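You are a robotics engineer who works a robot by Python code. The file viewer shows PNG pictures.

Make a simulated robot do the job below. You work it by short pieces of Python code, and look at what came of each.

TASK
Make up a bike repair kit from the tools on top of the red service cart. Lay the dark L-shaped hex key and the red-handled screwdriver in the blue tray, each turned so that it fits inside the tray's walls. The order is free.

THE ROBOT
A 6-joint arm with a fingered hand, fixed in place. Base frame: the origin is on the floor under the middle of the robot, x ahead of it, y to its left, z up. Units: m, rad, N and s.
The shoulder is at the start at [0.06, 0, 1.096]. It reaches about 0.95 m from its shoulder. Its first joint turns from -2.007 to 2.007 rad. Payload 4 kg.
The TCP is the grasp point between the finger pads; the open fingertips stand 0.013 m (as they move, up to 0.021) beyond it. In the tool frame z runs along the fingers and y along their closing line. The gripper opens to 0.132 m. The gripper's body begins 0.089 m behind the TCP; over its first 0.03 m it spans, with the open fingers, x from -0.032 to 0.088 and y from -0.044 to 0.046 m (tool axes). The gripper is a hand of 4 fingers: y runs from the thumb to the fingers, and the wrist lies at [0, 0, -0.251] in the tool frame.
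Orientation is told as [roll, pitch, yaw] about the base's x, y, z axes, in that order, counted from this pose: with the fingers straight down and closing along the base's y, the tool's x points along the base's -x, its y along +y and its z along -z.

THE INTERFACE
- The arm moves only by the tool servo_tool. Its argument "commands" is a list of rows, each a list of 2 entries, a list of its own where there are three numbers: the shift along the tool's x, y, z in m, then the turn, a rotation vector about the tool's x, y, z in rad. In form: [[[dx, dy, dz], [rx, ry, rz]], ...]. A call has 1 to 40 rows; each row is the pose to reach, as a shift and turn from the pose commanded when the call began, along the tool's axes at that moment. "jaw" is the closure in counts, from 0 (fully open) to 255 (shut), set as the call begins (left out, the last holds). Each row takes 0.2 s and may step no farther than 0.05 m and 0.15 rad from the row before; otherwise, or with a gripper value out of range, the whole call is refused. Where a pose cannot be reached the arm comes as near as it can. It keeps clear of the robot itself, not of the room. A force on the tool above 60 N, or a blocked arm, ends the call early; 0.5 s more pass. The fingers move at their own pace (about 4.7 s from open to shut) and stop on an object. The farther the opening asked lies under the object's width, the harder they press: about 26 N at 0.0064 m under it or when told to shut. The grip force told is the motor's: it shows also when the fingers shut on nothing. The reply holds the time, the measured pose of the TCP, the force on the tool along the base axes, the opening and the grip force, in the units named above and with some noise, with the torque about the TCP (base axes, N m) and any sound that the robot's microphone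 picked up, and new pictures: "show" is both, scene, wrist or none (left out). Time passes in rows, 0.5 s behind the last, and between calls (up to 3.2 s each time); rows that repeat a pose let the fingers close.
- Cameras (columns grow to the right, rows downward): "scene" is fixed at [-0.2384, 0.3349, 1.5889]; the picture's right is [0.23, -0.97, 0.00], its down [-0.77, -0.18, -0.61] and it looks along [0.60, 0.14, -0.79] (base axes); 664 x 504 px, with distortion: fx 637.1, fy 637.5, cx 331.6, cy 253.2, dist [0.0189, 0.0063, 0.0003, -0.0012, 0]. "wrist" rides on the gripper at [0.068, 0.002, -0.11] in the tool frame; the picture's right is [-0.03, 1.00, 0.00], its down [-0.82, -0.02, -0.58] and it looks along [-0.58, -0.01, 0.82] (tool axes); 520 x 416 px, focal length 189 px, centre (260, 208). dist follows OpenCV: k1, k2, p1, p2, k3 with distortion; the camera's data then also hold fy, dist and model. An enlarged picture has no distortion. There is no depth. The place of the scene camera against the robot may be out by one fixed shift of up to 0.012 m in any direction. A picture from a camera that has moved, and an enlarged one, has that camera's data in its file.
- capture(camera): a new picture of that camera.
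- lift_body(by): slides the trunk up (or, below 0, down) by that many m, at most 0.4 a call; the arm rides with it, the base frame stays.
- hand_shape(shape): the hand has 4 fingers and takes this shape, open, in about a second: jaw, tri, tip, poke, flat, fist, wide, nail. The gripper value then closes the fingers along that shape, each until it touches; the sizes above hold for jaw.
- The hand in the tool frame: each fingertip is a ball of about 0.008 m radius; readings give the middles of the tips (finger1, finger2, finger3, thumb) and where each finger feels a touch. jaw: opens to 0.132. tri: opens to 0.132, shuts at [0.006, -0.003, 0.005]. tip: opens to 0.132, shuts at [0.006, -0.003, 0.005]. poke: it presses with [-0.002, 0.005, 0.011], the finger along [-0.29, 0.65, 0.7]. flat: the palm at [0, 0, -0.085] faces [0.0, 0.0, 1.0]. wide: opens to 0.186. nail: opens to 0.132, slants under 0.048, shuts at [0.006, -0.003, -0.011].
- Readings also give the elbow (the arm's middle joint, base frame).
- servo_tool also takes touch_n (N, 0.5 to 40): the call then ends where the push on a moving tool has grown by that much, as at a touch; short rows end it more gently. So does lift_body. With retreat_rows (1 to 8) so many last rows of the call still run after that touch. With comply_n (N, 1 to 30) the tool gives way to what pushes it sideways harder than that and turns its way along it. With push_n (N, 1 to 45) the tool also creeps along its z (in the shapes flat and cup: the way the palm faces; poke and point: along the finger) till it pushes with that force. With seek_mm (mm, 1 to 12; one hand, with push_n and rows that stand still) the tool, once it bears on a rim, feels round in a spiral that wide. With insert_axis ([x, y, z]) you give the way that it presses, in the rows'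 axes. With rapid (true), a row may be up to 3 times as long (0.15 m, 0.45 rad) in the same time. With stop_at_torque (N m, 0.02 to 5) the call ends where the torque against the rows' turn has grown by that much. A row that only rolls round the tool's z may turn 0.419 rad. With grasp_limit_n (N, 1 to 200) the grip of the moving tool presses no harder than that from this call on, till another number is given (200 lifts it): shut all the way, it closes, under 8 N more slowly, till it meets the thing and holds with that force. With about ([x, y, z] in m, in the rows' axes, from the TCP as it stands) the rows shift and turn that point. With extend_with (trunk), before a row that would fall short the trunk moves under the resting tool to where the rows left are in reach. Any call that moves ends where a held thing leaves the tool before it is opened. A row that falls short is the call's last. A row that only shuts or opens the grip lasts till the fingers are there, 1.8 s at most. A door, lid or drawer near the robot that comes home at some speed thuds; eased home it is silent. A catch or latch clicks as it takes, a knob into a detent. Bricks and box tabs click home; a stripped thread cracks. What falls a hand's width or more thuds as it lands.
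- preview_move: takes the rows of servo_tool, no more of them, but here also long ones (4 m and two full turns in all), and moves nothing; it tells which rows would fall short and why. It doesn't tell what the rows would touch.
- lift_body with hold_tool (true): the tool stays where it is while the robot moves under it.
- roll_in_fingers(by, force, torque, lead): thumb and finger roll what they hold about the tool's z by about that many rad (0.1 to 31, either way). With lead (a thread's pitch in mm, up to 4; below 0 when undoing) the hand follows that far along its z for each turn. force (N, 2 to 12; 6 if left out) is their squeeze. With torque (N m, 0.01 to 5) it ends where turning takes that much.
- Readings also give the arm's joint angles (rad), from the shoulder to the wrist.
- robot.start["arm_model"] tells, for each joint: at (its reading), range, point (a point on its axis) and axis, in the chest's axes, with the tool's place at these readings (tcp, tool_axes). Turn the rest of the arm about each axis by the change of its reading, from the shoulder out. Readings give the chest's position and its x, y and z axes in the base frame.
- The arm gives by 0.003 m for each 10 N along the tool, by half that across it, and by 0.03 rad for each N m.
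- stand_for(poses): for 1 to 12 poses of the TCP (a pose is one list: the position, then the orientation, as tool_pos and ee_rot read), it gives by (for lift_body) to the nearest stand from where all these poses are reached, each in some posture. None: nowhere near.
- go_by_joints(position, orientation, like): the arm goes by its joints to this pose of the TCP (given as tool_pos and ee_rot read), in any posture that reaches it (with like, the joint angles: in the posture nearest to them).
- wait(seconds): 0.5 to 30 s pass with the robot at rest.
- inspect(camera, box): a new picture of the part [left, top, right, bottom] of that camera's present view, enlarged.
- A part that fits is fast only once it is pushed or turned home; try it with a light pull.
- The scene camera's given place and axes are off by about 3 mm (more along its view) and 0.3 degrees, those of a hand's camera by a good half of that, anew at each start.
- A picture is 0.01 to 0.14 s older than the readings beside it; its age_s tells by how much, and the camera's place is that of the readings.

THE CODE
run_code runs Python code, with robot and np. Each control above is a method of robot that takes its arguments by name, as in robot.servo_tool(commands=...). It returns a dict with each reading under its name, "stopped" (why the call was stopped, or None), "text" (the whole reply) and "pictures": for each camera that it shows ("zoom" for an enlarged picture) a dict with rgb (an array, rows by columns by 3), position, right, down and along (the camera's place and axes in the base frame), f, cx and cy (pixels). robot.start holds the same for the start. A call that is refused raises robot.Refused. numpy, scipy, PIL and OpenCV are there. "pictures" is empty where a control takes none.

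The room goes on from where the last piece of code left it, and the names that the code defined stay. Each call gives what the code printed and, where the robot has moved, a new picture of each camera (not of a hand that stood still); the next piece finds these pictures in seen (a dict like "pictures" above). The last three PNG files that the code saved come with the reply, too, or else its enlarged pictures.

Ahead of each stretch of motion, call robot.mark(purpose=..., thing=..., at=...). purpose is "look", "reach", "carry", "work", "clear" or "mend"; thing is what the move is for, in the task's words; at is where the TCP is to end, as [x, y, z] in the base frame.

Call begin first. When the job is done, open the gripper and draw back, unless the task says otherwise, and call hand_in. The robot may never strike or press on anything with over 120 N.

Request:
begin()

```text
The code runs in /workdir/runs/start0.
clock: 0.0
tool_pos: [0.41, 0.2561, 1.0263]
ee_rot: [-0.001, 0.0, 0.0]
contact_force: [-0.1, 0.2, 0.1]
wrist_torque: [-0.01, -0.01, 0.02]
finger_gap: 0.1317
finger_force: 0.1
shape: jaw
fingertips: [[0.0179, 0.074, 0.0053], [-0.0177, 0.0741, 0.0055], [-0.018, -0.0735, 0.0048], [0.0186, -0.0743, 0.0044]]
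joint angles: [-0.635, 0.384, 0.0, 1.89, 0.0, 0.867, -0.935]
elbow: [0.2072, 0.1042, 1.4432]
trunk travel left (down, up): [-0.803, 0.187]
chest position: [0.0002, -0.0011, 1.097]
chest axes: [[1.0, 0.0, 0.0], [0.0, 1.0, 0.0], [0.0, 0.0, 1.0]]
at 0 s; pictures: scene, wrist
```

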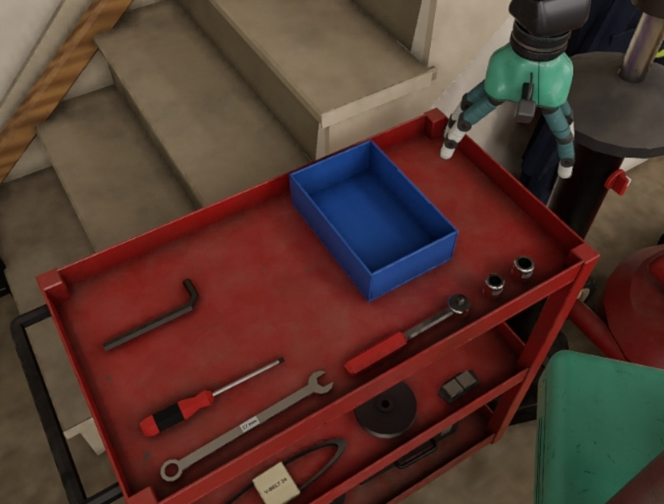

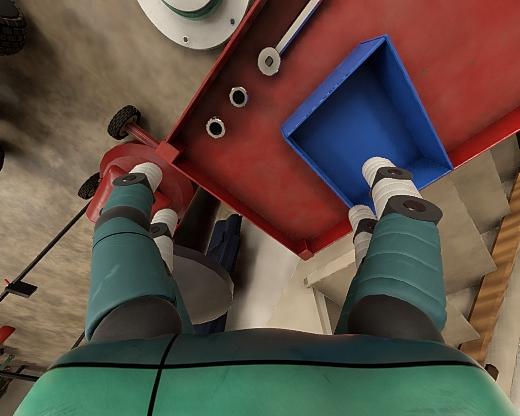

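```python
s=robot.start
print(s.keys())
for k,p in s['pictures'].items():
    print(k,{a:(b if a!='rgb' else b.shape) for a,b in p.items()})
print(s['arm_model'])
from PIL import Image
z1=robot.inspect(camera='scene',box=[80,250,240,370])
z2=robot.inspect(camera='scene',box=[120,330,320,480])
z3=robot.inspect(camera='scene',box=[270,130,490,310])
for z in (z1,z2,z3):
    print({a:(b if a!='rgb' else b.shape) for a,b in z['pictures']['zoom'].items()})
```

```text
dict_keys(['stopped', 'text', 'clock', 'tool_pos', 'ee_rot', 'contact_force', 'wrist_torque', 'finger_gap', 'finger_force', 'shape', 'fingertips', 'joint angles', 'elbow', 'trunk travel left (down, up)', 'chest position', 'chest axes', 'pictures', 'arm_model'])
scene {'position': array([-0.2384,  0.3349,  1.5889]), 'right': array([ 0.2335, -0.9724,  0.    ]), 'down': array([-0.7673, -0.1842, -0.6142]), 'along': array([ 0.5973,  0.1434, -0.7891]), 'f': 637.1, 'cx': 331.6, 'cy': 253.2, 'fy': 637.5, 'dist': array([ 0.0189,  0.0063,  0.0003, -0.0012,  0.    ]), 'model': 'radial', 'age_s': 0.066, 'rgb': (504, 664, 3)}
wrist {'position': array([0.3404, 0.2598, 1.136 ]), 'right': array([ 0.0241,  0.9997, -0.    ]), 'down': array([ 0.816 , -0.0197,  0.5777]), 'along': array([ 0.5776, -0.014 , -0.8162]), 'f': 188.8, 'cx': 260.0, 'cy': 208.0, 'age_s': 0.028, 'rgb': (416, 520, 3)}
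{'at': [-0.6346, 0.3838, 0.0, 1.89054, 0.0, 0.86708, -0.93602], 'range': [[-1.95477, 1.95477], [-0.31416, 2.70526], [0.0, 0.0], [0.03491, 2.56563], [-2.86234, 2.86234], [-2.00713, 2.00713], [-3.00197, 3.00197]], 'point': [[0.06, 0.0, -0.1], [0.06, 0.0, 0.0], [0.0953, 0.026, 0.1084], [0.2054, 0.1071, 0.3475], [0.2838, 0.1648, 0.3138], [0.4091, 0.257, 0.1817], [0.4091, 0.257, 0.1117]], 'axis': [[0.0, 0.0, -1.0], [-0.5929, 0.8053, 0.0], [0.0, 0.0, 0.0], [-0.5929, 0.8053, 0.0], [0.614, 0.4521, -0.647], [-0.5929, 0.8052, -0.0001], [0.0, 0.0, -1.0]], 'slides': [False, False, False, False, False, False, False], 'tcp': [0.4091, 0.257, -0.0696], 'tool_axes': [[-1.0, 0.0, 0.0], [0.0, 1.0, 0.0], [0.0, 0.0, -1.0]]}
{'position': array([-0.2384,  0.3349,  1.5889]), 'right': array([ 0.2335, -0.9724,  0.    ]), 'down': array([-0.7673, -0.1842, -0.6142]), 'along': array([ 0.5973,  0.1434, -0.7891]), 'f': 2659.6, 'cx': 1045.6, 'cy': 15.5, 'age_s': 0.066, 'rgb': (504, 664, 3)}
{'position': array([-0.2384,  0.3349,  1.5889]), 'right': array([ 0.2335, -0.9724,  0.    ]), 'down': array([-0.7673, -0.1842, -0.6142]), 'along': array([ 0.5973,  0.1434, -0.7891]), 'f': 2122.2, 'cx': 702.2, 'cy': -251.7, 'age_s': 0.066, 'rgb': (504, 664, 3)}
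{'position': array([-0.2384,  0.3349,  1.5889]), 'right': array([ 0.2335, -0.9724,  0.    ]), 'down': array([-0.7673, -0.1842, -0.6142]), 'along': array([ 0.5973,  0.1434, -0.7891]), 'f': 1786.8, 'cx': 196.1, 'cy': 345.1, 'age_s': 0.066, 'rgb': (504, 664, 3)}
at 0 s; pictures: 002_zoom.png, 003_zoom.png, 004_zoom.png
```

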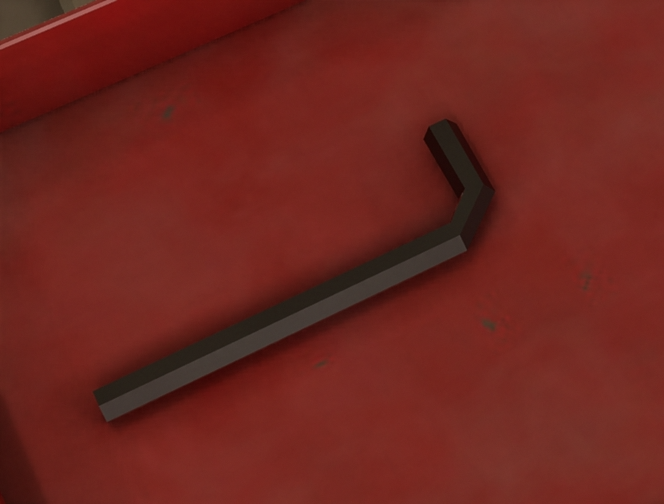

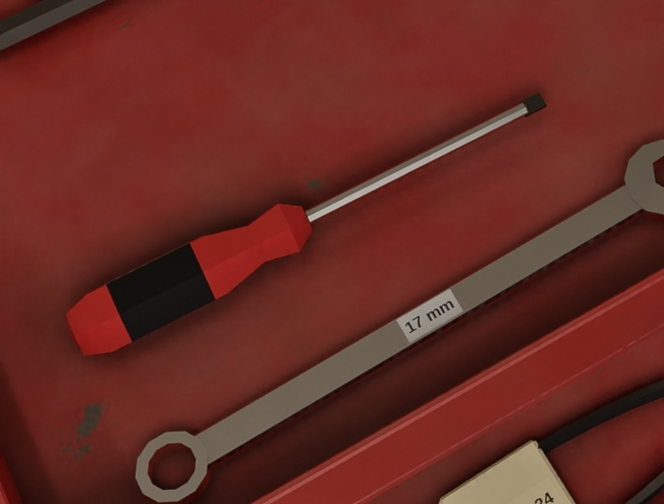

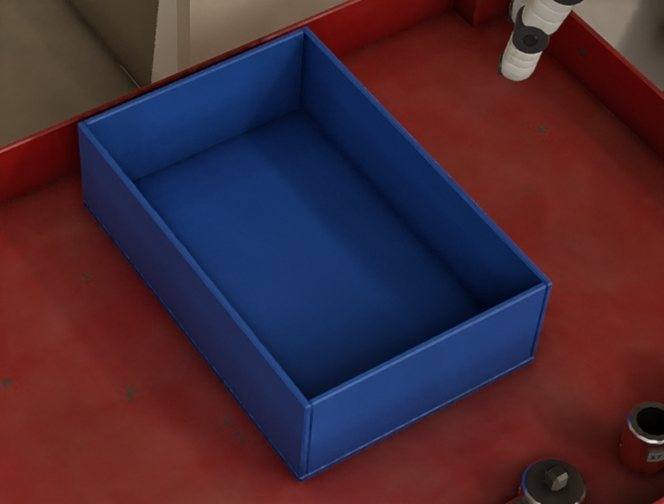

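```python
w1=robot.inspect(camera='wrist',box=[260,20,480,196])
w2=robot.inspect(camera='wrist',box=[150,20,330,164])
z4=robot.inspect(camera='scene',box=[430,220,610,356])
for z in (w1,w2,z4):
    print({a:(b if a!='rgb' else b.shape) for a,b in z['pictures']['zoom'].items()})
```

```text
{'position': array([0.3404, 0.2598, 1.136 ]), 'right': array([ 0.0241,  0.9997, -0.    ]), 'down': array([ 0.816 , -0.0197,  0.5777]), 'along': array([ 0.5776, -0.014 , -0.8162]), 'f': 446.3, 'cx': 0.0, 'cy': 444.4, 'age_s': 0.028, 'rgb': (416, 520, 3)}
{'position': array([0.3404, 0.2598, 1.136 ]), 'right': array([ 0.0241,  0.9997, -0.    ]), 'down': array([ 0.816 , -0.0197,  0.5777]), 'along': array([ 0.5776, -0.014 , -0.8162]), 'f': 545.5, 'cx': 317.8, 'cy': 543.1, 'age_s': 0.028, 'rgb': (416, 520, 3)}
{'position': array([-0.2384,  0.3349,  1.5889]), 'right': array([ 0.2335, -0.9724,  0.    ]), 'down': array([-0.7673, -0.1842, -0.6142]), 'along': array([ 0.5973,  0.1434, -0.7891]), 'f': 2358.6, 'cx': -364.3, 'cy': 123.5, 'age_s': 0.066, 'rgb': (504, 664, 3)}
at 0 s; pictures: 005_zoom.png, 006_zoom.png, 007_zoom.png
```

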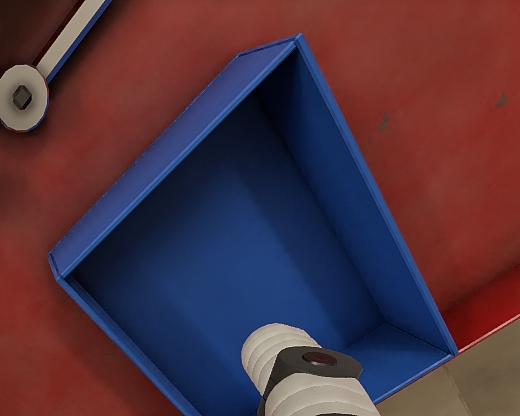

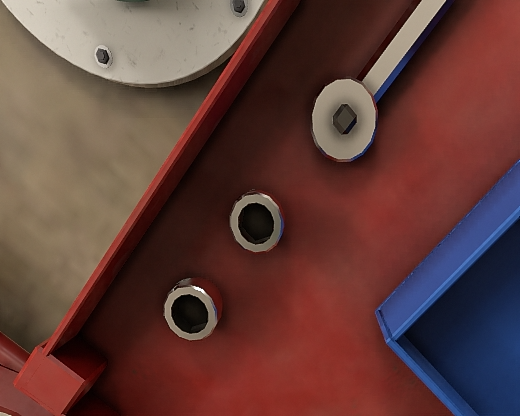

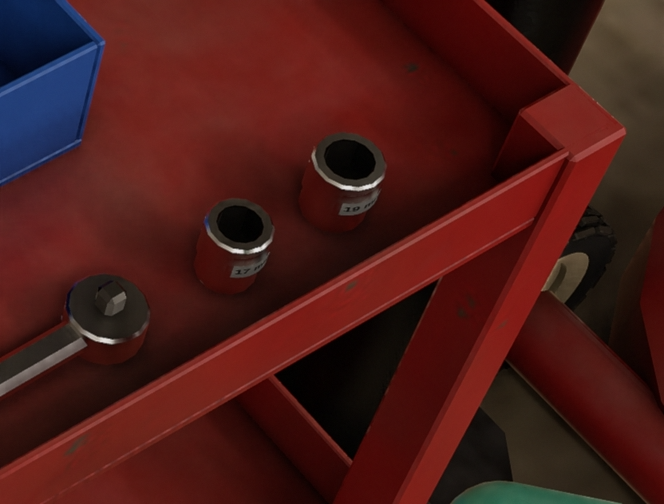

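```python
def ray(p,u,v):
    d=p['along']+p['right']*(u-p['cx'])/p['f']+p['down']*(v-p['cy'])/p.get('fy',p['f'])
    return np.array(p['position'],float),d/np.linalg.norm(d)
def onz(p,u,v,z):
    o,d=ray(p,u,v); return o+d*(z-o[2])/d[2]
def tri(*rs):
    A=np.zeros((3,3));b=np.zeros(3)
    for o,d in rs:
        M=np.eye(3)-np.outer(d,d);A+=M;b+=M@o
    x=np.linalg.solve(A,b)
    return x,[ (np.eye(3)-np.outer(d,d))@(x-o) for o,d in rs]
def proj(p,x):
    q=np.array(x)-p['position']; zz=q@p['along']
    return np.array([p['cx']+p['f']*(q@p['right'])/zz,p['cy']+p.get('fy',p['f'])*(q@p['down'])/zz])
Z=lambda r:r['pictures']['zoom']
np.set_printoptions(precision=4,suppress=True)
pairs={'tray top near':((z3,308,404),(w1,300,35)),
'tray top right':((z3,550,283),(w1,59,279)),
'tray top left':((z3,80,123),(w1,458,353)),
'tray bot near':((z3,302,480),(w1,238,54)),
'tray bot right':((z3,534,358),(w1,48,255)),
'sock17':((z4,239,224),(w2,256,223)),
'sock19':((z4,349,159),(w2,190,312)),
'ratchet':((z4,111,291),(w2,344,119)),
'spot':((z3,131,393),(w1,501,100)),
'spot2':((z3,236,432),(w1,383,124)),
}
for k,(a,b) in pairs.items():
    x,e=tri(ray(Z(a[0]),*a[1:]),ray(Z(b[0]),*b[1:]))
    print(k,x,e[0])
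# fingertips
R0=np.diag([-1,1,-1.])
for t in s['fingertips']:
    x=np.array(s['tool_pos'])+R0@np.array(t)
    print(x,proj(s['pictures']['scene'],x),proj(Z(z3),x))
z5=robot.inspect(camera='scene',box=[430,90,590,210])
for t in s['fingertips']:
    x=np.array(s['tool_pos'])+R0@np.array(t)
    print(proj(Z(z5),x))
```

```text
tray top near [0.3058 0.407  0.8396] [0.0006 0.0013 0.0006]
tray top right [0.4213 0.2947 0.8342] [0.0005 0.0018 0.0004]
tray top left [0.4752 0.5771 0.8415] [0.0015 0.001  0.0018]
tray bot near [0.3055 0.407  0.769 ] [0.0006 0.0015 0.0006]
tray bot right [0.4213 0.2934 0.7666] [0.0005 0.0018 0.0003]
sock17 [0.3686 0.2253 0.7962] [ 0.      0.0005 -0.    ]
sock19 [0.4128 0.1829 0.7968] [-0.      0.0002 -0.0001]
ratchet [0.3253 0.2727 0.7933] [0.0001 0.0005 0.    ]
spot [0.3223 0.5158 0.8225] [0.0121 0.013  0.0113]
spot2 [0.3282 0.4636 0.8035] [0.0154 0.0188 0.0132]
[0.3921 0.3301 1.021 ] [449.0321 149.4609] [525.4481  54.3375]
[0.4277 0.3302 1.0208] [452.2454 131.5732] [534.4599   4.2016]
[0.428  0.1826 1.0215] [566.4335 148.9189] [854.7102  52.8185]
[0.3914 0.1818 1.0219] [566.7899 168.2738] [855.7097 107.0669]
[ 79.5109 249.2218]
[ 92.8778 174.857 ]
[567.8942 246.9688]
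[569.3768 327.4336]
at 0 s; pictures: 008_zoom.png
```

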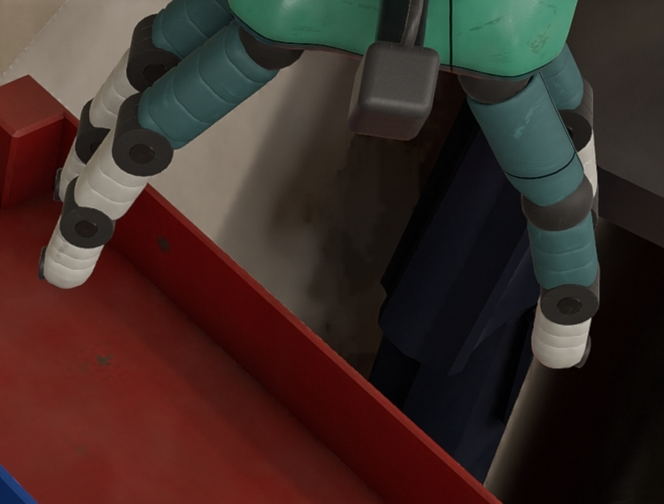

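```python
zt=0.767
P1=Z(z1);P2=Z(z2);P3=Z(z3)
for n,(p,u,v,z) in {'key end':(P1,101,406,zt+.005),'key bend1':(P1,460,235,zt+.005),'key bend2':(P1,479,192,zt+.005),'key short end':(P1,439,129,zt+.005),
 'key e1':(P1,94,391,zt+.01),'key e2':(P1,108,421,zt+.005),
 'sd butt':(P2,76,335,zt+.014),'sd neck':(P2,307,219,zt+.012),'sd tip':(P2,544,100,zt+.008),'sd w1':(P2,150,262,zt+.014),'sd w2':(P2,175,320,zt+.014),
 'sd blk0':(P2,119,313,zt+.014),'sd blk1':(P2,203,271,zt+.014),
 'wr ring':(P2,171,466,zt+.005),'wr mid':(P2,430,316,zt+.005),
 'tray N':(P3,308,404,.838),'tray R':(P3,550,283,.838),'tray L':(P3,80,123,.838),'tray F':(P3,306,28,.838)}.items():
    print(n,onz(p,u,v,z))
S=s['pictures']['scene']
for n,(u,v,z) in {'cartL':(38,277,.81),'cartN':(128,500,.81),'cartF':(436,108,.81),'cartR':(599,256,.81)}.items():
    print(n,onz(S,u,v,z))
z6=robot.inspect(camera='scene',box=[20,250,340,504])
z7=robot.inspect(camera='scene',box=[130,375,230,450])
```

```text
key end [0.1348 0.7639 0.772 ]
key bend1 [0.231  0.6679 0.772 ]
key bend2 [0.2505 0.668  0.772 ]
key short end [0.2739 0.6929 0.772 ]
key e1 [0.1374 0.7663 0.777 ]
key e2 [0.1299 0.7588 0.772 ]
sd butt [0.0281 0.6546 0.781 ]
sd neck [0.0974 0.5831 0.779 ]
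sd tip [0.1752 0.5042 0.775 ]
sd w1 [0.0638 0.638  0.781 ]
sd w2 [0.0431 0.6187 0.781 ]
sd blk0 [0.0406 0.6416 0.781 ]
sd blk1 [0.0652 0.6156 0.781 ]
wr ring [-0.0095  0.6008  0.772 ]
wr mid [0.0719 0.5224 0.772 ]
tray N [0.3059 0.4058 0.838 ]
tray R [0.4171 0.293  0.838 ]
tray L [0.4754 0.5767 0.838 ]
tray F [0.5873 0.4633 0.838 ]
cartL [0.2038 0.8957 0.81  ]
cartN [-0.0673  0.6253  0.81  ]
cartF [0.7338 0.3661 0.81  ]
cartR [0.4423 0.0737 0.81  ]
at 0 s; pictures: 009_zoom.png, 010_zoom.png
```

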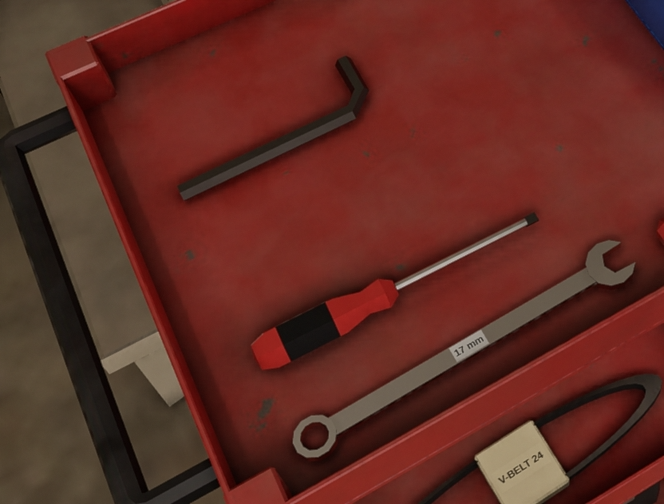

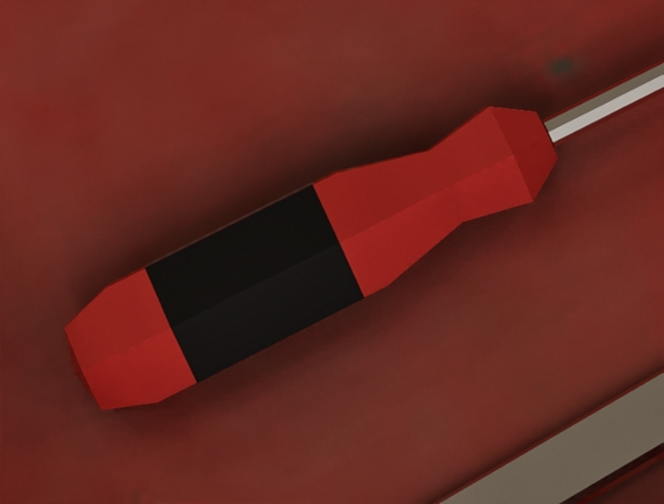

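```python
from scipy.spatial.transform import Rotation as Ro, Slerp
R0=np.diag([-1.,1,-1])
def Rof(rpy): return Ro.from_euler('xyz',rpy).as_matrix()@R0
def rpyof(R): return Ro.from_matrix(R@R0.T).as_euler('xyz')
A=np.array([1,-1,0])/2**.5; B=np.array([1,1,0])/2**.5; UP=np.array([0,0,1.])
def Rlean(yaw,dirv,ang):
    # fingers lean toward dirv
    ax=np.cross([0,0,-1.],dirv); ax=ax/np.linalg.norm(ax)
    return Ro.from_rotvec(ax*ang).as_matrix()@Rof([0,0,yaw])
p0=np.array(s['tool_pos']);Rc=Rof(s['ee_rot'])
def row(p0,Rc,p,R): return [list(map(float,Rc.T@(p-p0))),list(map(float,Ro.from_matrix(Rc.T@R).as_rotvec()))]
ke=np.array([0.1348,0.7639,0.781])
for d in (0.091,0.105,0.112):
    g=ke+A*d; rad=g-[0.06,0,0];rad[2]=0; r=np.linalg.norm(rad);rad/=r
    for ang in (0,0.05,0.1,0.15,0.2):
        R=Rlean(-np.pi/4,rad,ang)
        a=robot.stand_for(poses=[list(map(float,list(g)+list(rpyof(R))))])
        b=robot.preview_move(commands=[row(p0,Rc,g+UP*.1,R),row(p0,Rc,g,R)])
        print(d,round(r,3),ang,a['text'][:150].replace('\n',' '),'|',b['text'][:400].replace('\n',' '))
```

```text
0.091 0.713 0 by: None | would fall short: row 1, 2 (row 1: the arm is stretched; short by 0.028 m and 0.035 rad; no clear posture reaches the last pose from here; it does with the tool turned by [0.524, 0.0, 0.0] rad about the base axes; with extend_with the robot looks for a place from which the rows are in reach) fingertips at the last pose, as now bent (base frame): [[0.238, 0.766, 0.777], [0.263, 0.74, 0.777], [0.159
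0.091 0.713 0.05 by: None | would fall short: row 1, 2 (row 1: the arm is stretched; short by 0.011 m and 0.017 rad; no clear posture reaches the last pose from here; it does with the tool turned by [0.262, 0.0, 0.0] rad about the base axes; with extend_with the robot looks for a place from which the rows are in reach) fingertips at the last pose, as now bent (base frame): [[0.238, 0.766, 0.78], [0.263, 0.741, 0.779], [0.159
0.091 0.713 0.1 by: None | every row is in reach fingertips at the last pose, as now bent (base frame): [[0.238, 0.766, 0.784], [0.263, 0.741, 0.782], [0.159, 0.637, 0.769], [0.133, 0.662, 0.771]]
0.091 0.713 0.15 by: None | every row is in reach fingertips at the last pose, as now bent (base frame): [[0.238, 0.766, 0.787], [0.263, 0.74, 0.784], [0.159, 0.637, 0.766], [0.133, 0.662, 0.769]]
0.091 0.713 0.2 by: None | every row is in reach fingertips at the last pose, as now bent (base frame): [[0.238, 0.765, 0.791], [0.263, 0.74, 0.787], [0.159, 0.638, 0.762], [0.134, 0.663, 0.766]]
0.105 0.706 0 by: None | would fall short: row 1, 2 (row 1: the arm is stretched; short by 0.018 m and 0.035 rad; no clear posture reaches the last pose from here; it does with the tool turned by [0.524, 0.0, 0.0] rad about the base axes; with extend_with the robot looks for a place from which the rows are in reach) fingertips at the last pose, as now bent (base frame): [[0.248, 0.756, 0.777], [0.273, 0.73, 0.777], [0.169
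0.105 0.706 0.05 by: None | every row is in reach fingertips at the last pose, as now bent (base frame): [[0.248, 0.756, 0.78], [0.273, 0.731, 0.779], [0.169, 0.626, 0.773], [0.143, 0.652, 0.774]]
0.105 0.706 0.1 by: None | every row is in reach fingertips at the last pose, as now bent (base frame): [[0.248, 0.756, 0.784], [0.273, 0.731, 0.782], [0.169, 0.627, 0.769], [0.143, 0.652, 0.771]]
0.105 0.706 0.15 by: None | every row is in reach fingertips at the last pose, as now bent (base frame): [[0.248, 0.756, 0.787], [0.273, 0.731, 0.784], [0.169, 0.627, 0.766], [0.143, 0.653, 0.769]]
0.105 0.706 0.2 by: 0.0 | every row is in reach fingertips at the last pose, as now bent (base frame): [[0.248, 0.755, 0.791], [0.273, 0.73, 0.787], [0.169, 0.628, 0.762], [0.144, 0.653, 0.766]]
0.112 0.702 0 by: None | would fall short: row 1, 2 (row 1: the arm is stretched; short by 0.012 m and 0.017 rad; no clear posture reaches the last pose from here; it does with the tool turned by [0.262, 0.0, 0.0] rad about the base axes; with extend_with the robot looks for a place from which the rows are in reach) fingertips at the last pose, as now bent (base frame): [[0.253, 0.751, 0.777], [0.278, 0.725, 0.777], [0.17
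0.112 0.702 0.05 by: None | every row is in reach fingertips at the last pose, as now bent (base frame): [[0.253, 0.751, 0.78], [0.278, 0.726, 0.779], [0.174, 0.621, 0.773], [0.148, 0.647, 0.774]]
0.112 0.702 0.1 by: None | every row is in reach fingertips at the last pose, as now bent (base frame): [[0.253, 0.751, 0.784], [0.278, 0.726, 0.782], [0.174, 0.622, 0.769], [0.148, 0.647, 0.771]]
0.112 0.702 0.15 by: None | every row is in reach fingertips at the last pose, as now bent (base frame): [[0.253, 0.751, 0.787], [0.278, 0.726, 0.785], [0.174, 0.622, 0.766], [0.148, 0.648, 0.769]]
0.112 0.702 0.2 by: 0.0 | every row is in reach fingertips at the last pose, as now bent (base frame): [[0.253, 0.75, 0.791], [0.278, 0.725, 0.787], [0.174, 0.623, 0.762], [0.149, 0.648, 0.766]]
at 0 s; pictures: scene, wrist
```

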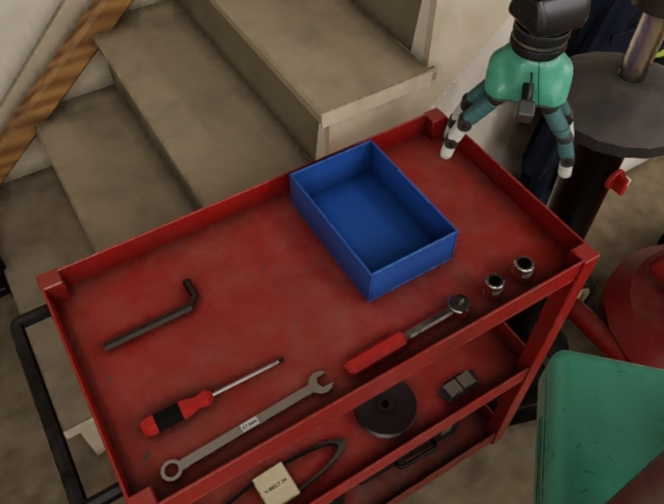

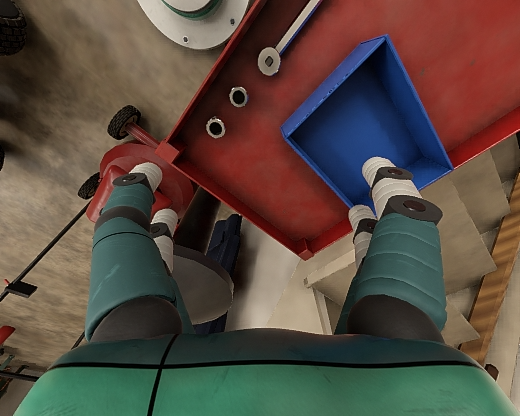

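```python
from scipy.interpolate import PchipInterpolator
cmd={'p':np.array(s['tool_pos']),'R':Rof([0,0,0])}
def plan(wps,v=0.04,w=0.11,nmin=3,smooth=0.0,hold=0):
    P=[cmd['p']]+[np.array(x[0],float) for x in wps]; Rs=Ro.from_matrix([cmd['R']]+[x[1] for x in wps])
    t=[0]
    for i in range(1,len(P)):
        t.append(t[-1]+max(np.linalg.norm(P[i]-P[i-1])/v,(Rs[i]*Rs[i-1].inv()).magnitude()/w,1e-3))
    t=np.array(t);f=PchipInterpolator(t,np.array(P));sl=Slerp(t,Rs)
    n=max(nmin,int(np.ceil(t[-1]))+2)
    while True:
        sp=np.minimum(np.minimum(np.arange(n)+.7,np.arange(n)[::-1]+.7)/2.2,1)
        u=np.clip(np.cumsum(sp)/sp.sum()*t[-1],0,t[-1])
        ps=f(u);rs=sl(u)
        pp=np.vstack([P[0],ps]);rr=Ro.concatenate([Rs[0],rs])
        if np.linalg.norm(np.diff(pp,axis=0),axis=1).max()<0.048 and (rr[1:]*rr[:-1].inv()).magnitude().max()<0.145: break
        n+=1
    rows=[row(cmd['p'],cmd['R'],p,r) for p,r in zip(ps,rs.as_matrix())]
    rows+= [rows[-1]]*hold
    return rows,ps
def go(wps,v=0.04,w=0.11,nmin=3,hold=0,**kw):
    global last
    rows,ps=plan(wps,v,w,nmin,hold=hold)
    r=robot.servo_tool(commands=rows,**kw); last=r
    if r['stopped'] or 'push_n' in kw: cmd['p']=np.array(r['tool_pos']);cmd['R']=Rof(r['ee_rot'])
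    else: cmd['p']=np.array(wps[-1][0],float);cmd['R']=wps[-1][1]
    print(len(rows),'rows; stopped:',r['stopped']);print(r['text'])
    return r
Rp=Rof([0,0,-np.pi/4])
tgt=np.array([0.058,0.626,0.86])
rows,ps=plan([([0.20,0.50,0.96],Rof([0,0,-0.5])),(tgt,Rp)])
print(ps);print(robot.preview_move(commands=rows)['text'])
robot.mark(purpose='reach',thing='red-handled screwdriver',at=[0.058,0.626,0.783])
r=go([([0.20,0.50,0.96],Rof([0,0,-0.5])),(tgt,Rp)],jaw=150)
```

```text
[[0.4024 0.2662 1.0257]
 [0.3838 0.2905 1.0234]
 [0.3596 0.3212 1.0188]
 [0.3353 0.351  1.0126]
 [0.3109 0.38   1.005 ]
 [0.2864 0.4082 0.9962]
 [0.2618 0.4355 0.9866]
 [0.237  0.462  0.9762]
 [0.2122 0.4877 0.9654]
 [0.1872 0.5126 0.9539]
 [0.1621 0.5366 0.9397]
 [0.1369 0.5598 0.9228]
 [0.1115 0.5821 0.9039]
 [0.086  0.6035 0.8835]
 [0.0662 0.6195 0.8669]
 [0.058  0.626  0.86  ]]
every row is in reach
fingertips at the last pose, as now bent (base frame): [[0.097, 0.692, 0.855], [0.122, 0.667, 0.855], [0.018, 0.562, 0.855], [-0.008, 0.587, 0.855]]
16 rows; stopped: None
clock: 3.8
tool_pos: [0.0564, 0.6255, 0.8608]
ee_rot: [-0.001, -0.006, -0.784]
contact_force: [1.2, -0.6, -0.4]
wrist_torque: [0.0, 0.03, -0.02]
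finger_gap: 0.0542
finger_force: 0.0
shape: jaw
fingertips: [[0.0178, 0.0344, 0.0044], [-0.0175, 0.0349, 0.0043], [-0.0182, -0.0354, 0.0048], [0.018, -0.0352, 0.005]]
joint angles: [-1.578, 1.065, 0.0, 1.115, -0.005, 0.965, 0.792]
elbow: [0.0559, 0.3611, 1.2525]
joints allow a turn about the tool's z of: [2.094, -3.665]
trunk travel left (down, up): [-0.803, 0.187]
chest position: [0.0002, -0.0011, 1.097]
chest axes: [[1.0, 0.0, 0.0], [0.0, 1.0, 0.0], [0.0, 0.0, 1.0]]
at 4 s; pictures: scene, wrist
```

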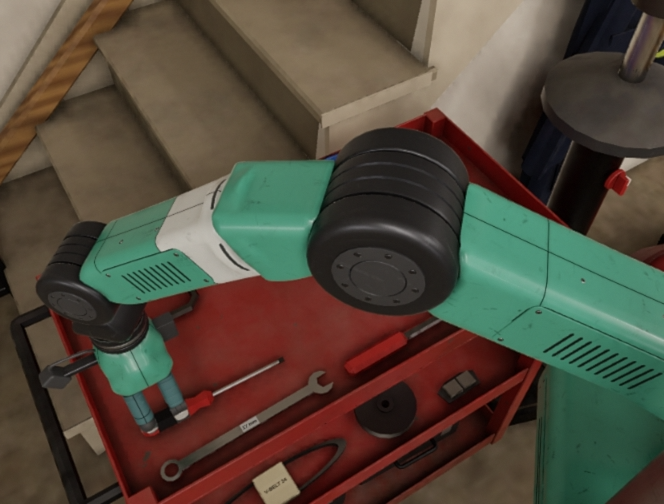

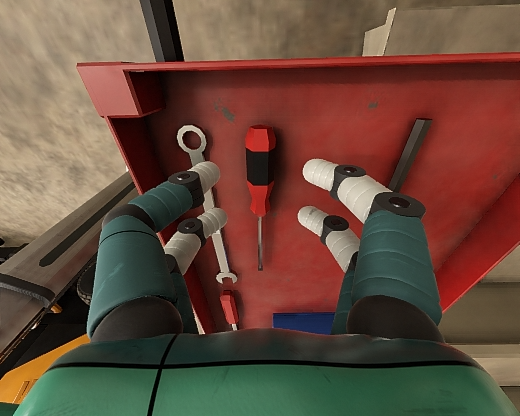

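```python
W1=seen['wrist'];S1=seen['scene']
w3=robot.inspect(camera='wrist',box=[160,95,385,275])
w4=robot.inspect(camera='wrist',box=[340,85,480,197])
z8=robot.inspect(camera='scene',box=[20,290,240,457])
print({a:b for a,b in W1.items() if a!='rgb'})
```

```text
{'position': array([0.008 , 0.6758, 0.9693]), 'right': array([ 0.7233,  0.6906, -0.0007]), 'down': array([ 0.5619, -0.5879,  0.582 ]), 'along': array([ 0.4014, -0.4213, -0.8132]), 'f': 188.8, 'cx': 260.0, 'cy': 208.0, 'age_s': 0.029}
at 4 s; pictures: 045_zoom.png, 046_zoom.png, 047_zoom.png
```

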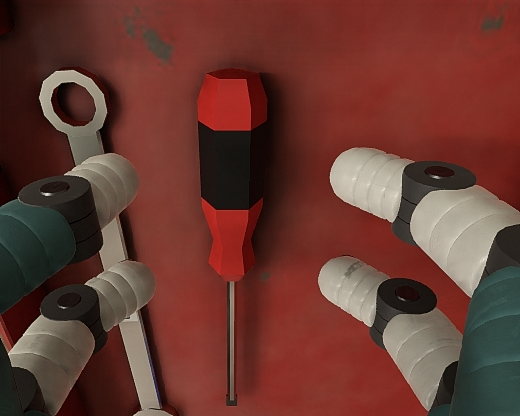

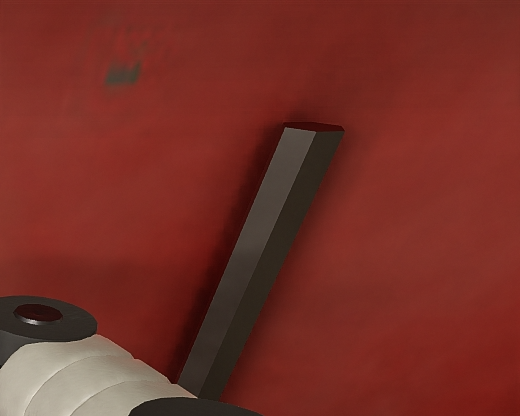

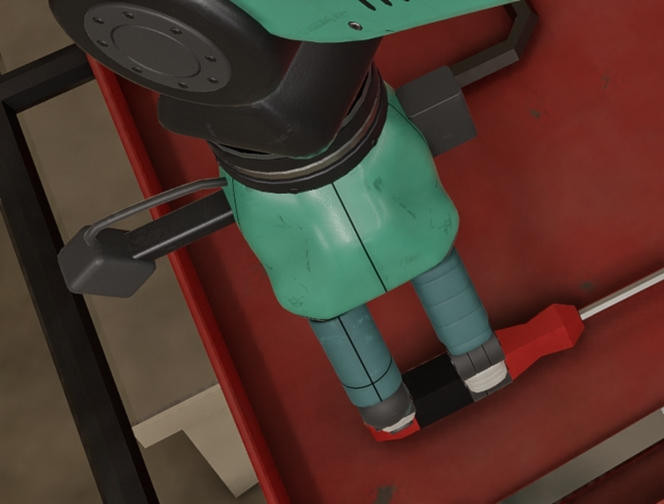

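```python
ab=lambda x:np.array([x@A,x@B,x[2]])
xy=lambda a,b,z:A*a+B*b+UP*z
pairs2={'spotA':((z2,92,418),(w3,157,45)),'spotB':((z6,190,254),(w4,123,75)),'spotC':((z7,562,67),(w3,265,277)),
'ring':((z2,171,466),(w3,73,102)),'keyend':((z1,100,406),(w4,313,127)),'sdtip':((z2,543,99),(w3,232,405)),
'blk0 L':((z7,173,327),(w3,217,131)),'blk1 L':((z7,339,241),(w3,219,210)),'blk0 R':((z7,146,268),(w3,251,130)),'blk1 R':((z7,313,185),(w3,248,210))}
for k,(a,b) in pairs2.items():
    x,e=tri(ray(Z(a[0]),*a[1:]),ray(Z(b[0]),*b[1:]))
    print(k,ab(x),e[0])
# joint fit of scene shift
from scipy.optimize import least_squares
allp={**{k:v for k,v in pairs.items() if 'spot' not in k},**pairs2}
def res(q):
    out=[]
    for k,(a,b) in allp.items():
        o,d=ray(Z(a[0]),*a[1:]); d=Ro.from_rotvec(q[3:6]).apply(d)
        x,e=tri((o+q[:3],d),ray(Z(b[0]),*b[1:])); out+=list(e[0]/0.0005)
        if k in('spotA','spotB','spotC','tray bot near','tray bot right'): out.append((x[2]-q[6])/0.003)
    for (u,v),t in (((67,266),s['fingertips'][0]),((559,346),s['fingertips'][3])):
        o,d=ray(Z(z5),u,v); d=Ro.from_rotvec(q[3:6]).apply(d);x=np.array(s['tool_pos'])+R0@np.array(t)
        out+=list((np.eye(3)-np.outer(d,d))@(x-o-q[:3])/0.002)
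    return np.r_[out,q[:3]/0.007,q[3:6]/0.005]
f=least_squares(res,np.r_[np.zeros(6),0.767]);print(f.x,f.cost);qs=f.x
def sray(p,u,v):
    o,d=ray(p,u,v);return o+qs[:3],Ro.from_rotvec(qs[3:6]).apply(d)
for k,(a,b) in allp.items():
    x,e=tri(sray(Z(a[0]),*a[1:]),ray(Z(b[0]),*b[1:]))
    print(k,ab(x),e[0])
print('tcp',ab(np.array(last['tool_pos'])))
```

```text
spotA [-0.446   0.4515  0.7765] [ 0.0041 -0.002   0.0005]
spotB [-0.4523  0.5639  0.8102] [0.0028 0.0008 0.0015]
spotC [-0.3326  0.495   0.7845] [0.0036 0.0008 0.0018]
ring [-0.4267  0.4151  0.7837] [ 0.0044 -0.0019  0.0006]
keyend [-0.4426  0.6005  0.8224] [-0.0001 -0.0001 -0.0001]
sdtip [-0.235   0.4756  0.7931] [0.0029 0.0011 0.0017]
blk0 L [-0.4201  0.4738  0.8033] [ 0.0051 -0.001   0.0014]
blk1 L [-0.3864  0.473   0.8055] [ 0.0047 -0.0001  0.0017]
blk0 R [-0.4204  0.4868  0.8057] [ 0.0047 -0.0007  0.0014]
blk1 R [-0.3866  0.4853  0.8076] [0.0042 0.0001 0.0017]
[ 0.0098 -0.0031 -0.0052  0.0009 -0.0032  0.0039  0.7806] 8.675455886126985
tray top near [-0.0684  0.5031  0.8488] [-0. -0. -0.]
tray top right [0.0874 0.5037 0.8482] [0.0001 0.0005 0.0001]
tray top left [-0.0696  0.7406  0.848 ] [0. 0. 0.]
tray bot near [-0.0685  0.5029  0.7801] [0.0001 0.0002 0.0001]
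tray bot right [0.0884 0.503  0.7823] [0.0001 0.0005 0.0001]
sock17 [0.0991 0.4205 0.811 ] [-0. -0.  0.]
sock19 [0.1573 0.4214 0.8135] [-0.      0.0002 -0.    ]
ratchet [0.0375 0.4235 0.8063] [-0.     -0.0003 -0.    ]
spotA [-0.4414  0.4534  0.7788] [-0.0005  0.0002 -0.0001]
spotB [-0.4467  0.5825  0.7818] [-0.0002 -0.0001 -0.0001]
spotC [-0.3259  0.4985  0.7803] [0. 0. 0.]
ring [-0.4222  0.4174  0.7854] [-0.0003  0.0001 -0.    ]
keyend [-0.4357  0.6283  0.788 ] [-0.0002 -0.0004 -0.0003]
sdtip [-0.2282  0.4785  0.791 ] [-0.0002 -0.0001 -0.0001]
blk0 L [-0.4151  0.4763  0.8015] [ 0.0004 -0.0001  0.0001]
blk1 L [-0.3807  0.4757  0.8025] [ 0.0004 -0.      0.0002]
blk0 R [-0.4153  0.4897  0.8026] [ 0.0001 -0.      0.    ]
blk1 R [-0.3807  0.4885  0.8036] [0.0001 0.     0.    ]
tcp [-0.4024  0.4822  0.8608]
at 4 s; pictures: none, as the robot has not moved
```

```python
w5=robot.inspect(camera='wrist',box=[205,255,305,335])
w6=robot.inspect(camera='wrist',box=[205,110,335,214])
print(proj(Z(w5),xy(-0.0685,0.5029,0.7801)),proj(Z(w5),[0.3055,0.407,0.769]))
```

```text
[358.9108 306.0482] [359.6989 273.4721]
at 4 s; pictures: 048_zoom.png, 049_zoom.png
```

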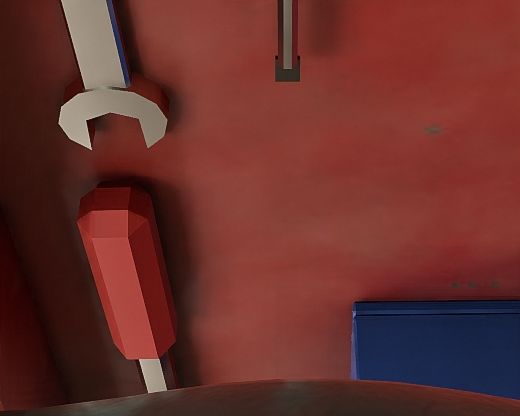

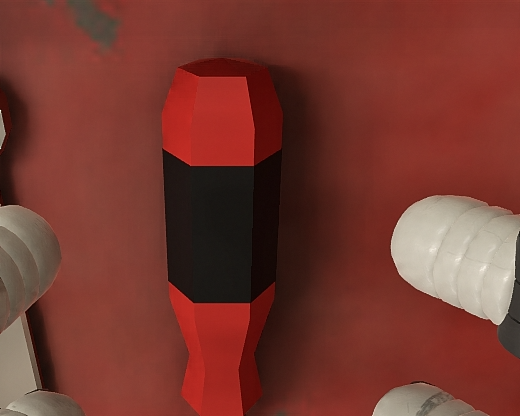

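```python
zt=0.779
b0=ab(onz(Z(w6),222,149,zt+.012));b1=ab(onz(Z(w6),221,282,zt+.012));tp=ab(onz(Z(w5),287,81,zt+.012))
print(b0,b1,tp,np.arctan2(tp[1]-b0[1],tp[0]-b0[0]))
print('width',ab(onz(Z(w6),162,149,zt+.012)),ab(onz(Z(w6),283,149,zt+.012)))
yaw_sd=-np.pi/4+np.arctan2(tp[1]-b0[1],tp[0]-b0[0])
g=xy(-0.396,(b0[1]+b1[1])/2,0.794)
Rp=Rof([0,0,yaw_sd])
robot.mark(purpose='reach',thing='red-handled screwdriver',at=list(map(float,g)))
cmd['p']=np.array(last['tool_pos'])
r=go([(g+UP*0.025,Rp),(g,Rp)],v=0.015,touch_n=4)
```

```text
[-0.4151  0.4825  0.791 ] [-0.3802  0.4815  0.791 ] [-0.2275  0.478   0.791 ] -0.024097242332374428
width [-0.4155  0.4684  0.791 ] [-0.4148  0.4969  0.791 ]
7 rows; stopped: None
clock: 6.9
tool_pos: [0.0626, 0.6226, 0.7929]
ee_rot: [0.002, -0.005, -0.809]
contact_force: [0.0, 0.2, -0.6]
wrist_torque: [-0.04, 0.03, 0.01]
finger_gap: 0.0542
finger_force: 0.0
shape: jaw
fingertips: [[0.0178, 0.0344, 0.0044], [-0.0175, 0.0349, 0.0043], [-0.0182, -0.0354, 0.0048], [0.018, -0.0352, 0.005]]
joint angles: [-1.569, 1.166, 0.0, 1.127, -0.005, 0.85, 0.812]
elbow: [0.0605, 0.3716, 1.2119]
joints allow a turn about the tool's z of: [2.094, -3.665]
trunk travel left (down, up): [-0.803, 0.187]
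chest position: [0.0002, -0.0011, 1.097]
chest axes: [[1.0, 0.0, 0.0], [0.0, 1.0, 0.0], [0.0, 0.0, 1.0]]
at 7 s; pictures: scene, wrist
```

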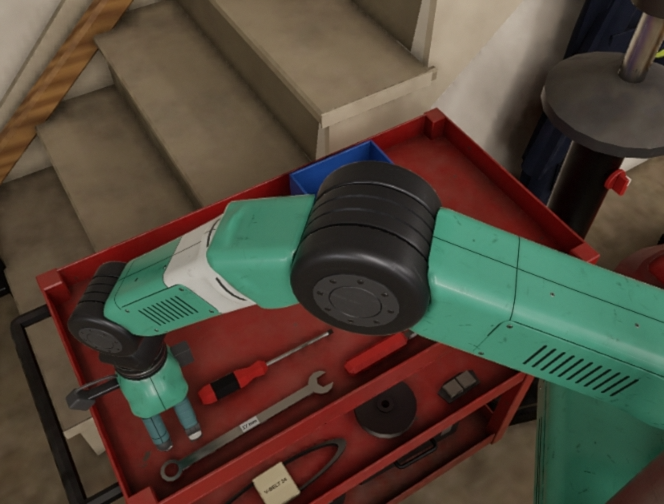

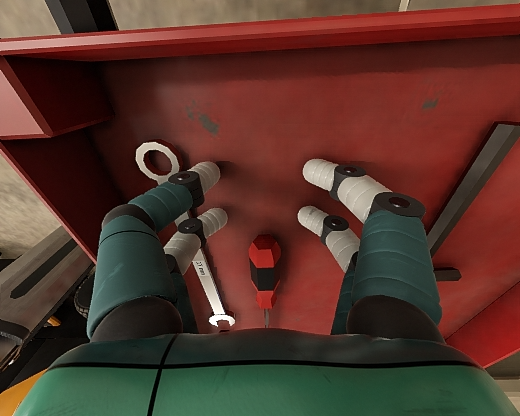

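```python
W2=seen['wrist'];S2=seen['scene']
w7=robot.inspect(camera='wrist',box=[195,222,335,334])
z9=robot.inspect(camera='scene',box=[130,310,360,485])
w8=robot.inspect(camera='wrist',box=[120,80,270,200])
```

```text
at 7 s; pictures: 052_zoom.png, 053_zoom.png, 054_zoom.png
```

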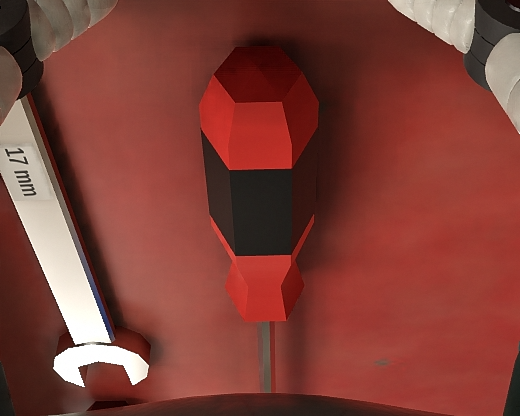

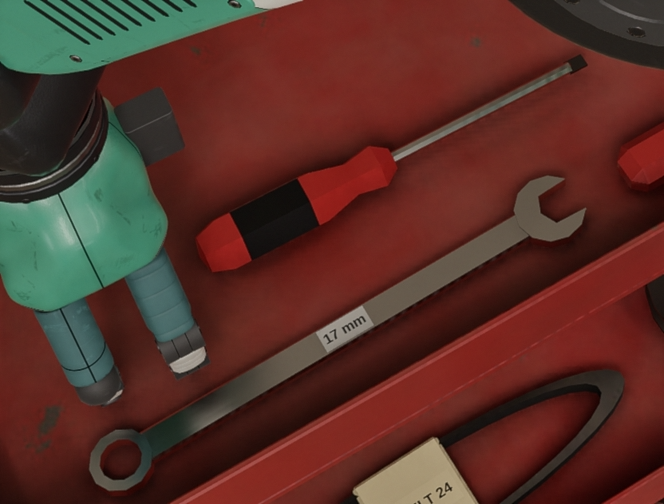

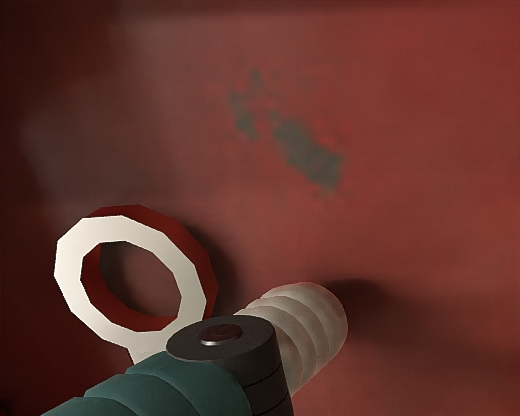

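```python
def sonz(p,u,v,z):
    o,d=sray(p,u,v); return o+d*(z-o[2])/d[2]
print('spotA ww',ab(tri(ray(Z(w3),157,45),ray(Z(w8),308,155))[0]))
print('ring ww',ab(tri(ray(Z(w3),73,102),ray(Z(w8),131,288))[0]))
print('blk0 L',ab(tri(sray(Z(z9),241,238),ray(Z(w7),230,170))[0]),'R',ab(tri(sray(Z(z9),230,212),ray(Z(w7),292,169))[0]))
print('blk1 L',ab(tri(sray(Z(z9),309,203),ray(Z(w7),235,256))[0]),'R',ab(tri(sray(Z(z9),297,179),ray(Z(w7),291,255))[0]))
for uv in((201,131),(319,129),(210,214),(314,213)): print(ab(onz(Z(w7),*uv,zt+.012)))
print('tip',ab(sonz(Z(z9),584,61,zt+.012)),'old',ab(sonz(Z(z2),543,99,zt+.012)))
print('butt',ab(sonz(Z(z9),203,255,zt+.012)),'old',ab(sonz(Z(z2),76,335,zt+.012)))
print('wrench',ab(sonz(Z(z9),345,329,zt+.006)),ab(sonz(Z(z2),430,316,zt+.006)))
c=robot.capture(camera='scene')
d=np.abs(c['pictures']['scene']['rgb'].astype(int)-S2['rgb']).max(2);print(c['clock'] if 'clock' in c else c['text'],(d>40).sum())
```

```text
spotA ww [-0.4403  0.4516  0.7684]
ring ww [-0.4212  0.416   0.7815]
blk0 L [-0.334   0.4775  0.8018] R [-0.333   0.4918  0.8016]
blk1 L [-0.2996  0.4769  0.8021] R [-0.2989  0.4911  0.8019]
[-0.3345  0.4706  0.791 ]
[-0.3339  0.4987  0.791 ]
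[-0.3011  0.4703  0.791 ]
[-0.3002  0.4979  0.791 ]
tip [-0.1466  0.4815  0.791 ] old [-0.2281  0.4787  0.791 ]
butt [-0.352   0.4841  0.791 ] old [-0.4335  0.4823  0.791 ]
wrench [-0.3113  0.4202  0.785 ] [-0.3113  0.4202  0.785 ]
taken 0
at 7 s; pictures: none, as the robot has not moved
```

```python
w9=robot.inspect(camera='wrist',box=[400,85,520,181])
w10=robot.inspect(camera='wrist',box=[400,200,520,296])
Rp=Rof([0,0,-np.pi/4-0.014])
g=xy(-0.3148,0.4843,0.794)
robot.mark(purpose='reach',thing='red-handled screwdriver',at=list(map(float,g)))
r=go([(xy(-0.365,0.484,0.801),Rp),(xy(-0.33,0.4843,0.799),Rp),(g,Rp)],v=0.02)
```

```text
7 rows; stopped: None
clock: 8.7
tool_pos: [0.1205, 0.5667, 0.7934]
ee_rot: [0.002, -0.004, -0.8]
contact_force: [-0.5, 0.7, 0.0]
wrist_torque: [-0.01, 0.01, -0.01]
finger_gap: 0.0542
finger_force: 0.1
shape: jaw
fingertips: [[0.0178, 0.0344, 0.0044], [-0.0175, 0.0349, 0.0043], [-0.0182, -0.0354, 0.0048], [0.018, -0.0352, 0.005]]
joint angles: [-1.464, 1.049, 0.0, 1.431, -0.007, 0.663, 0.7]
elbow: [0.0996, 0.3532, 1.2586]
joints allow a turn about the tool's z of: [2.269, -3.665]
trunk travel left (down, up): [-0.803, 0.187]
chest position: [0.0002, -0.0011, 1.097]
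chest axes: [[1.0, 0.0, 0.0], [0.0, 1.0, 0.0], [0.0, 0.0, 1.0]]
at 9 s; pictures: scene, wrist, 056_zoom.png, 057_zoom.png
```

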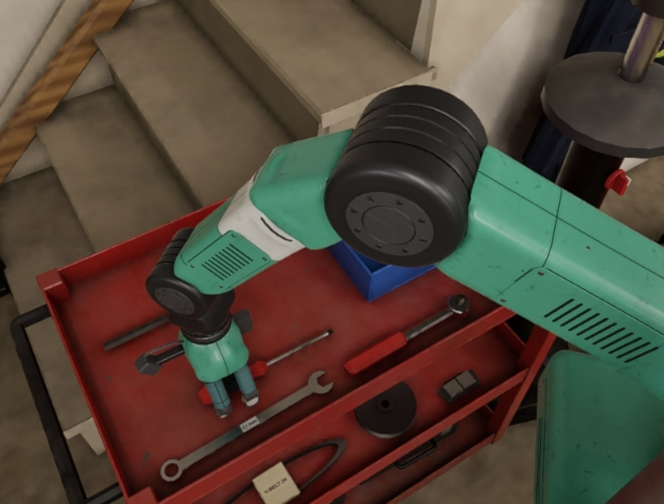

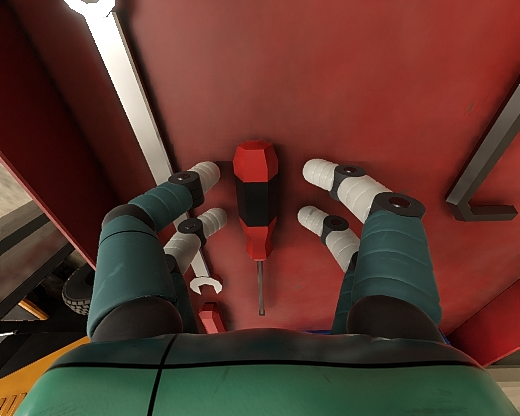

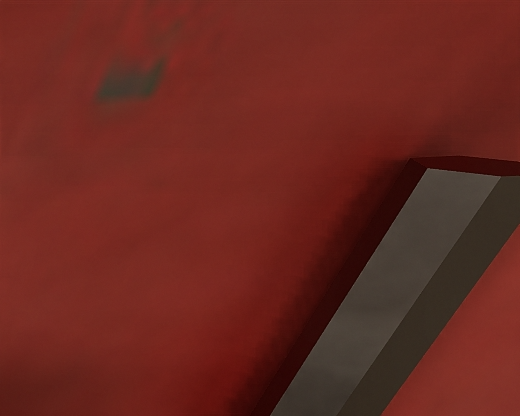

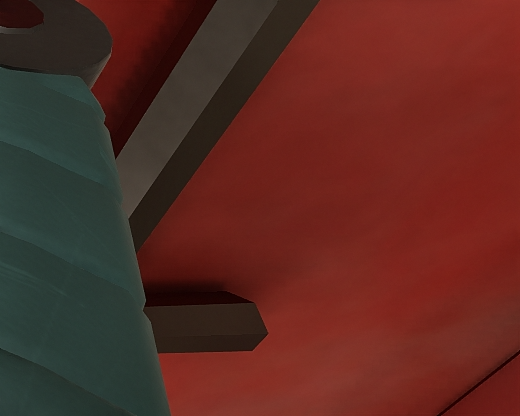

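```python
W3=seen['wrist']
w11=robot.inspect(camera='wrist',box=[420,160,520,240])
w12=robot.inspect(camera='wrist',box=[170,125,350,269])
print('spotB',ab(tri(ray(Z(w4),123,75),ray(Z(w9),131,83))[0]))
print('key corner',ab(tri(ray(Z(w4),317,132),ray(Z(w9),501,176))[0]),ab(tri(ray(Z(w4),286,127),ray(Z(w9),428,168))[0]))
```

```text
spotB [-0.4466  0.5847  0.777 ]
key corner [-0.435   0.6292  0.7879] [-0.4351  0.6255  0.7824]
at 9 s; pictures: 060_zoom.png, 061_zoom.png
```

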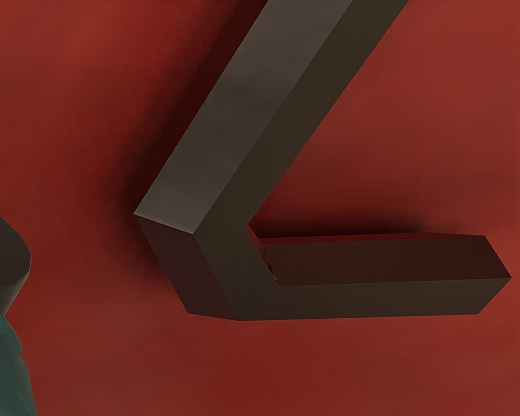

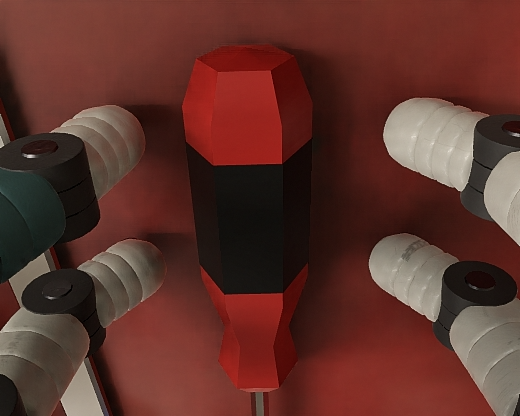

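```python
zt=0.7775
g=cmd['p']-B*0.002-UP*0.001
robot.mark(purpose='reach',thing='red-handled screwdriver',at=list(map(float,g)))
r=go([(g,Rp)],hold=4,jaw=255,grasp_limit_n=18)
```

```text
7 rows; stopped: stopped in row 3: the held thing left the tool; the commanded pose is now the measured one
clock: 10.9
tool_pos: [0.1198, 0.5658, 0.7919]
ee_rot: [0.002, -0.004, -0.8]
contact_force: [0.3, 0.1, -1.8]
wrist_torque: [0.02, -0.02, -0.02]
finger_gap: 0.0076
finger_force: 0.1
shape: jaw
fingertips: [[0.0189, 0.0087, 0.0045], [-0.0178, 0.01, 0.0051], [-0.0183, -0.0096, 0.0045], [0.0179, -0.0107, 0.0042]]
touch: [-, [-0.0188, 0.0066, -0.0036], -, -]
joint angles: [-1.468, 1.047, 0.0, 1.438, -0.007, 0.656, 0.702]
elbow: [0.0948, 0.3528, 1.2582]
joints allow a turn about the tool's z of: [2.269, -3.665]
trunk travel left (down, up): [-0.803, 0.187]
chest position: [0.0002, -0.0011, 1.097]
chest axes: [[1.0, 0.0, 0.0], [0.0, 1.0, 0.0], [0.0, 0.0, 1.0]]
stopped in row 3: the held thing left the tool; the commanded pose is now the measured one
at 11 s; pictures: scene, wrist
```

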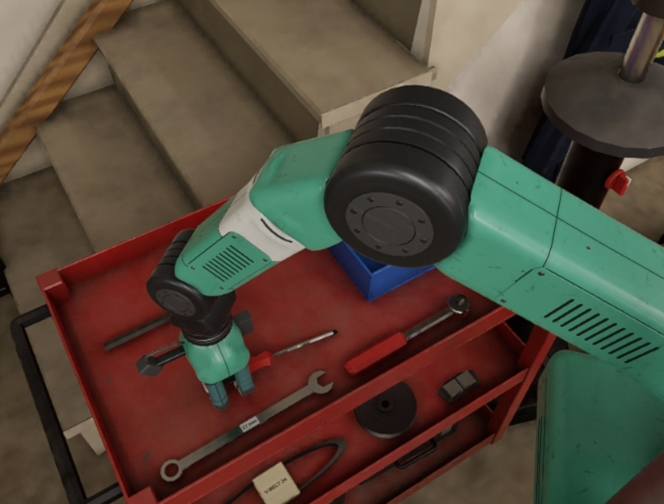

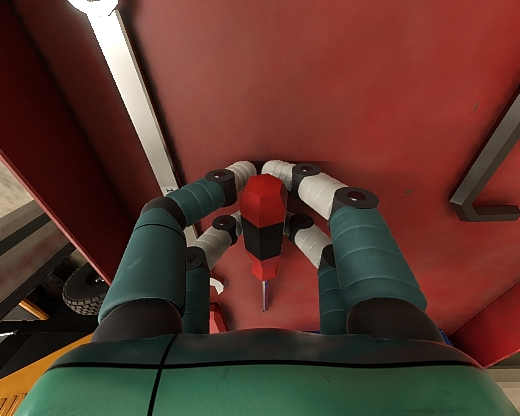

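```python
w13=robot.inspect(camera='wrist',box=[150,140,380,324])
z10=robot.inspect(camera='scene',box=[180,310,350,439])
print(w13['text'])
```

```text
2.26 times; it has an f, cx and cy of its own
at 11 s; pictures: 064_zoom.png, 065_zoom.png
```

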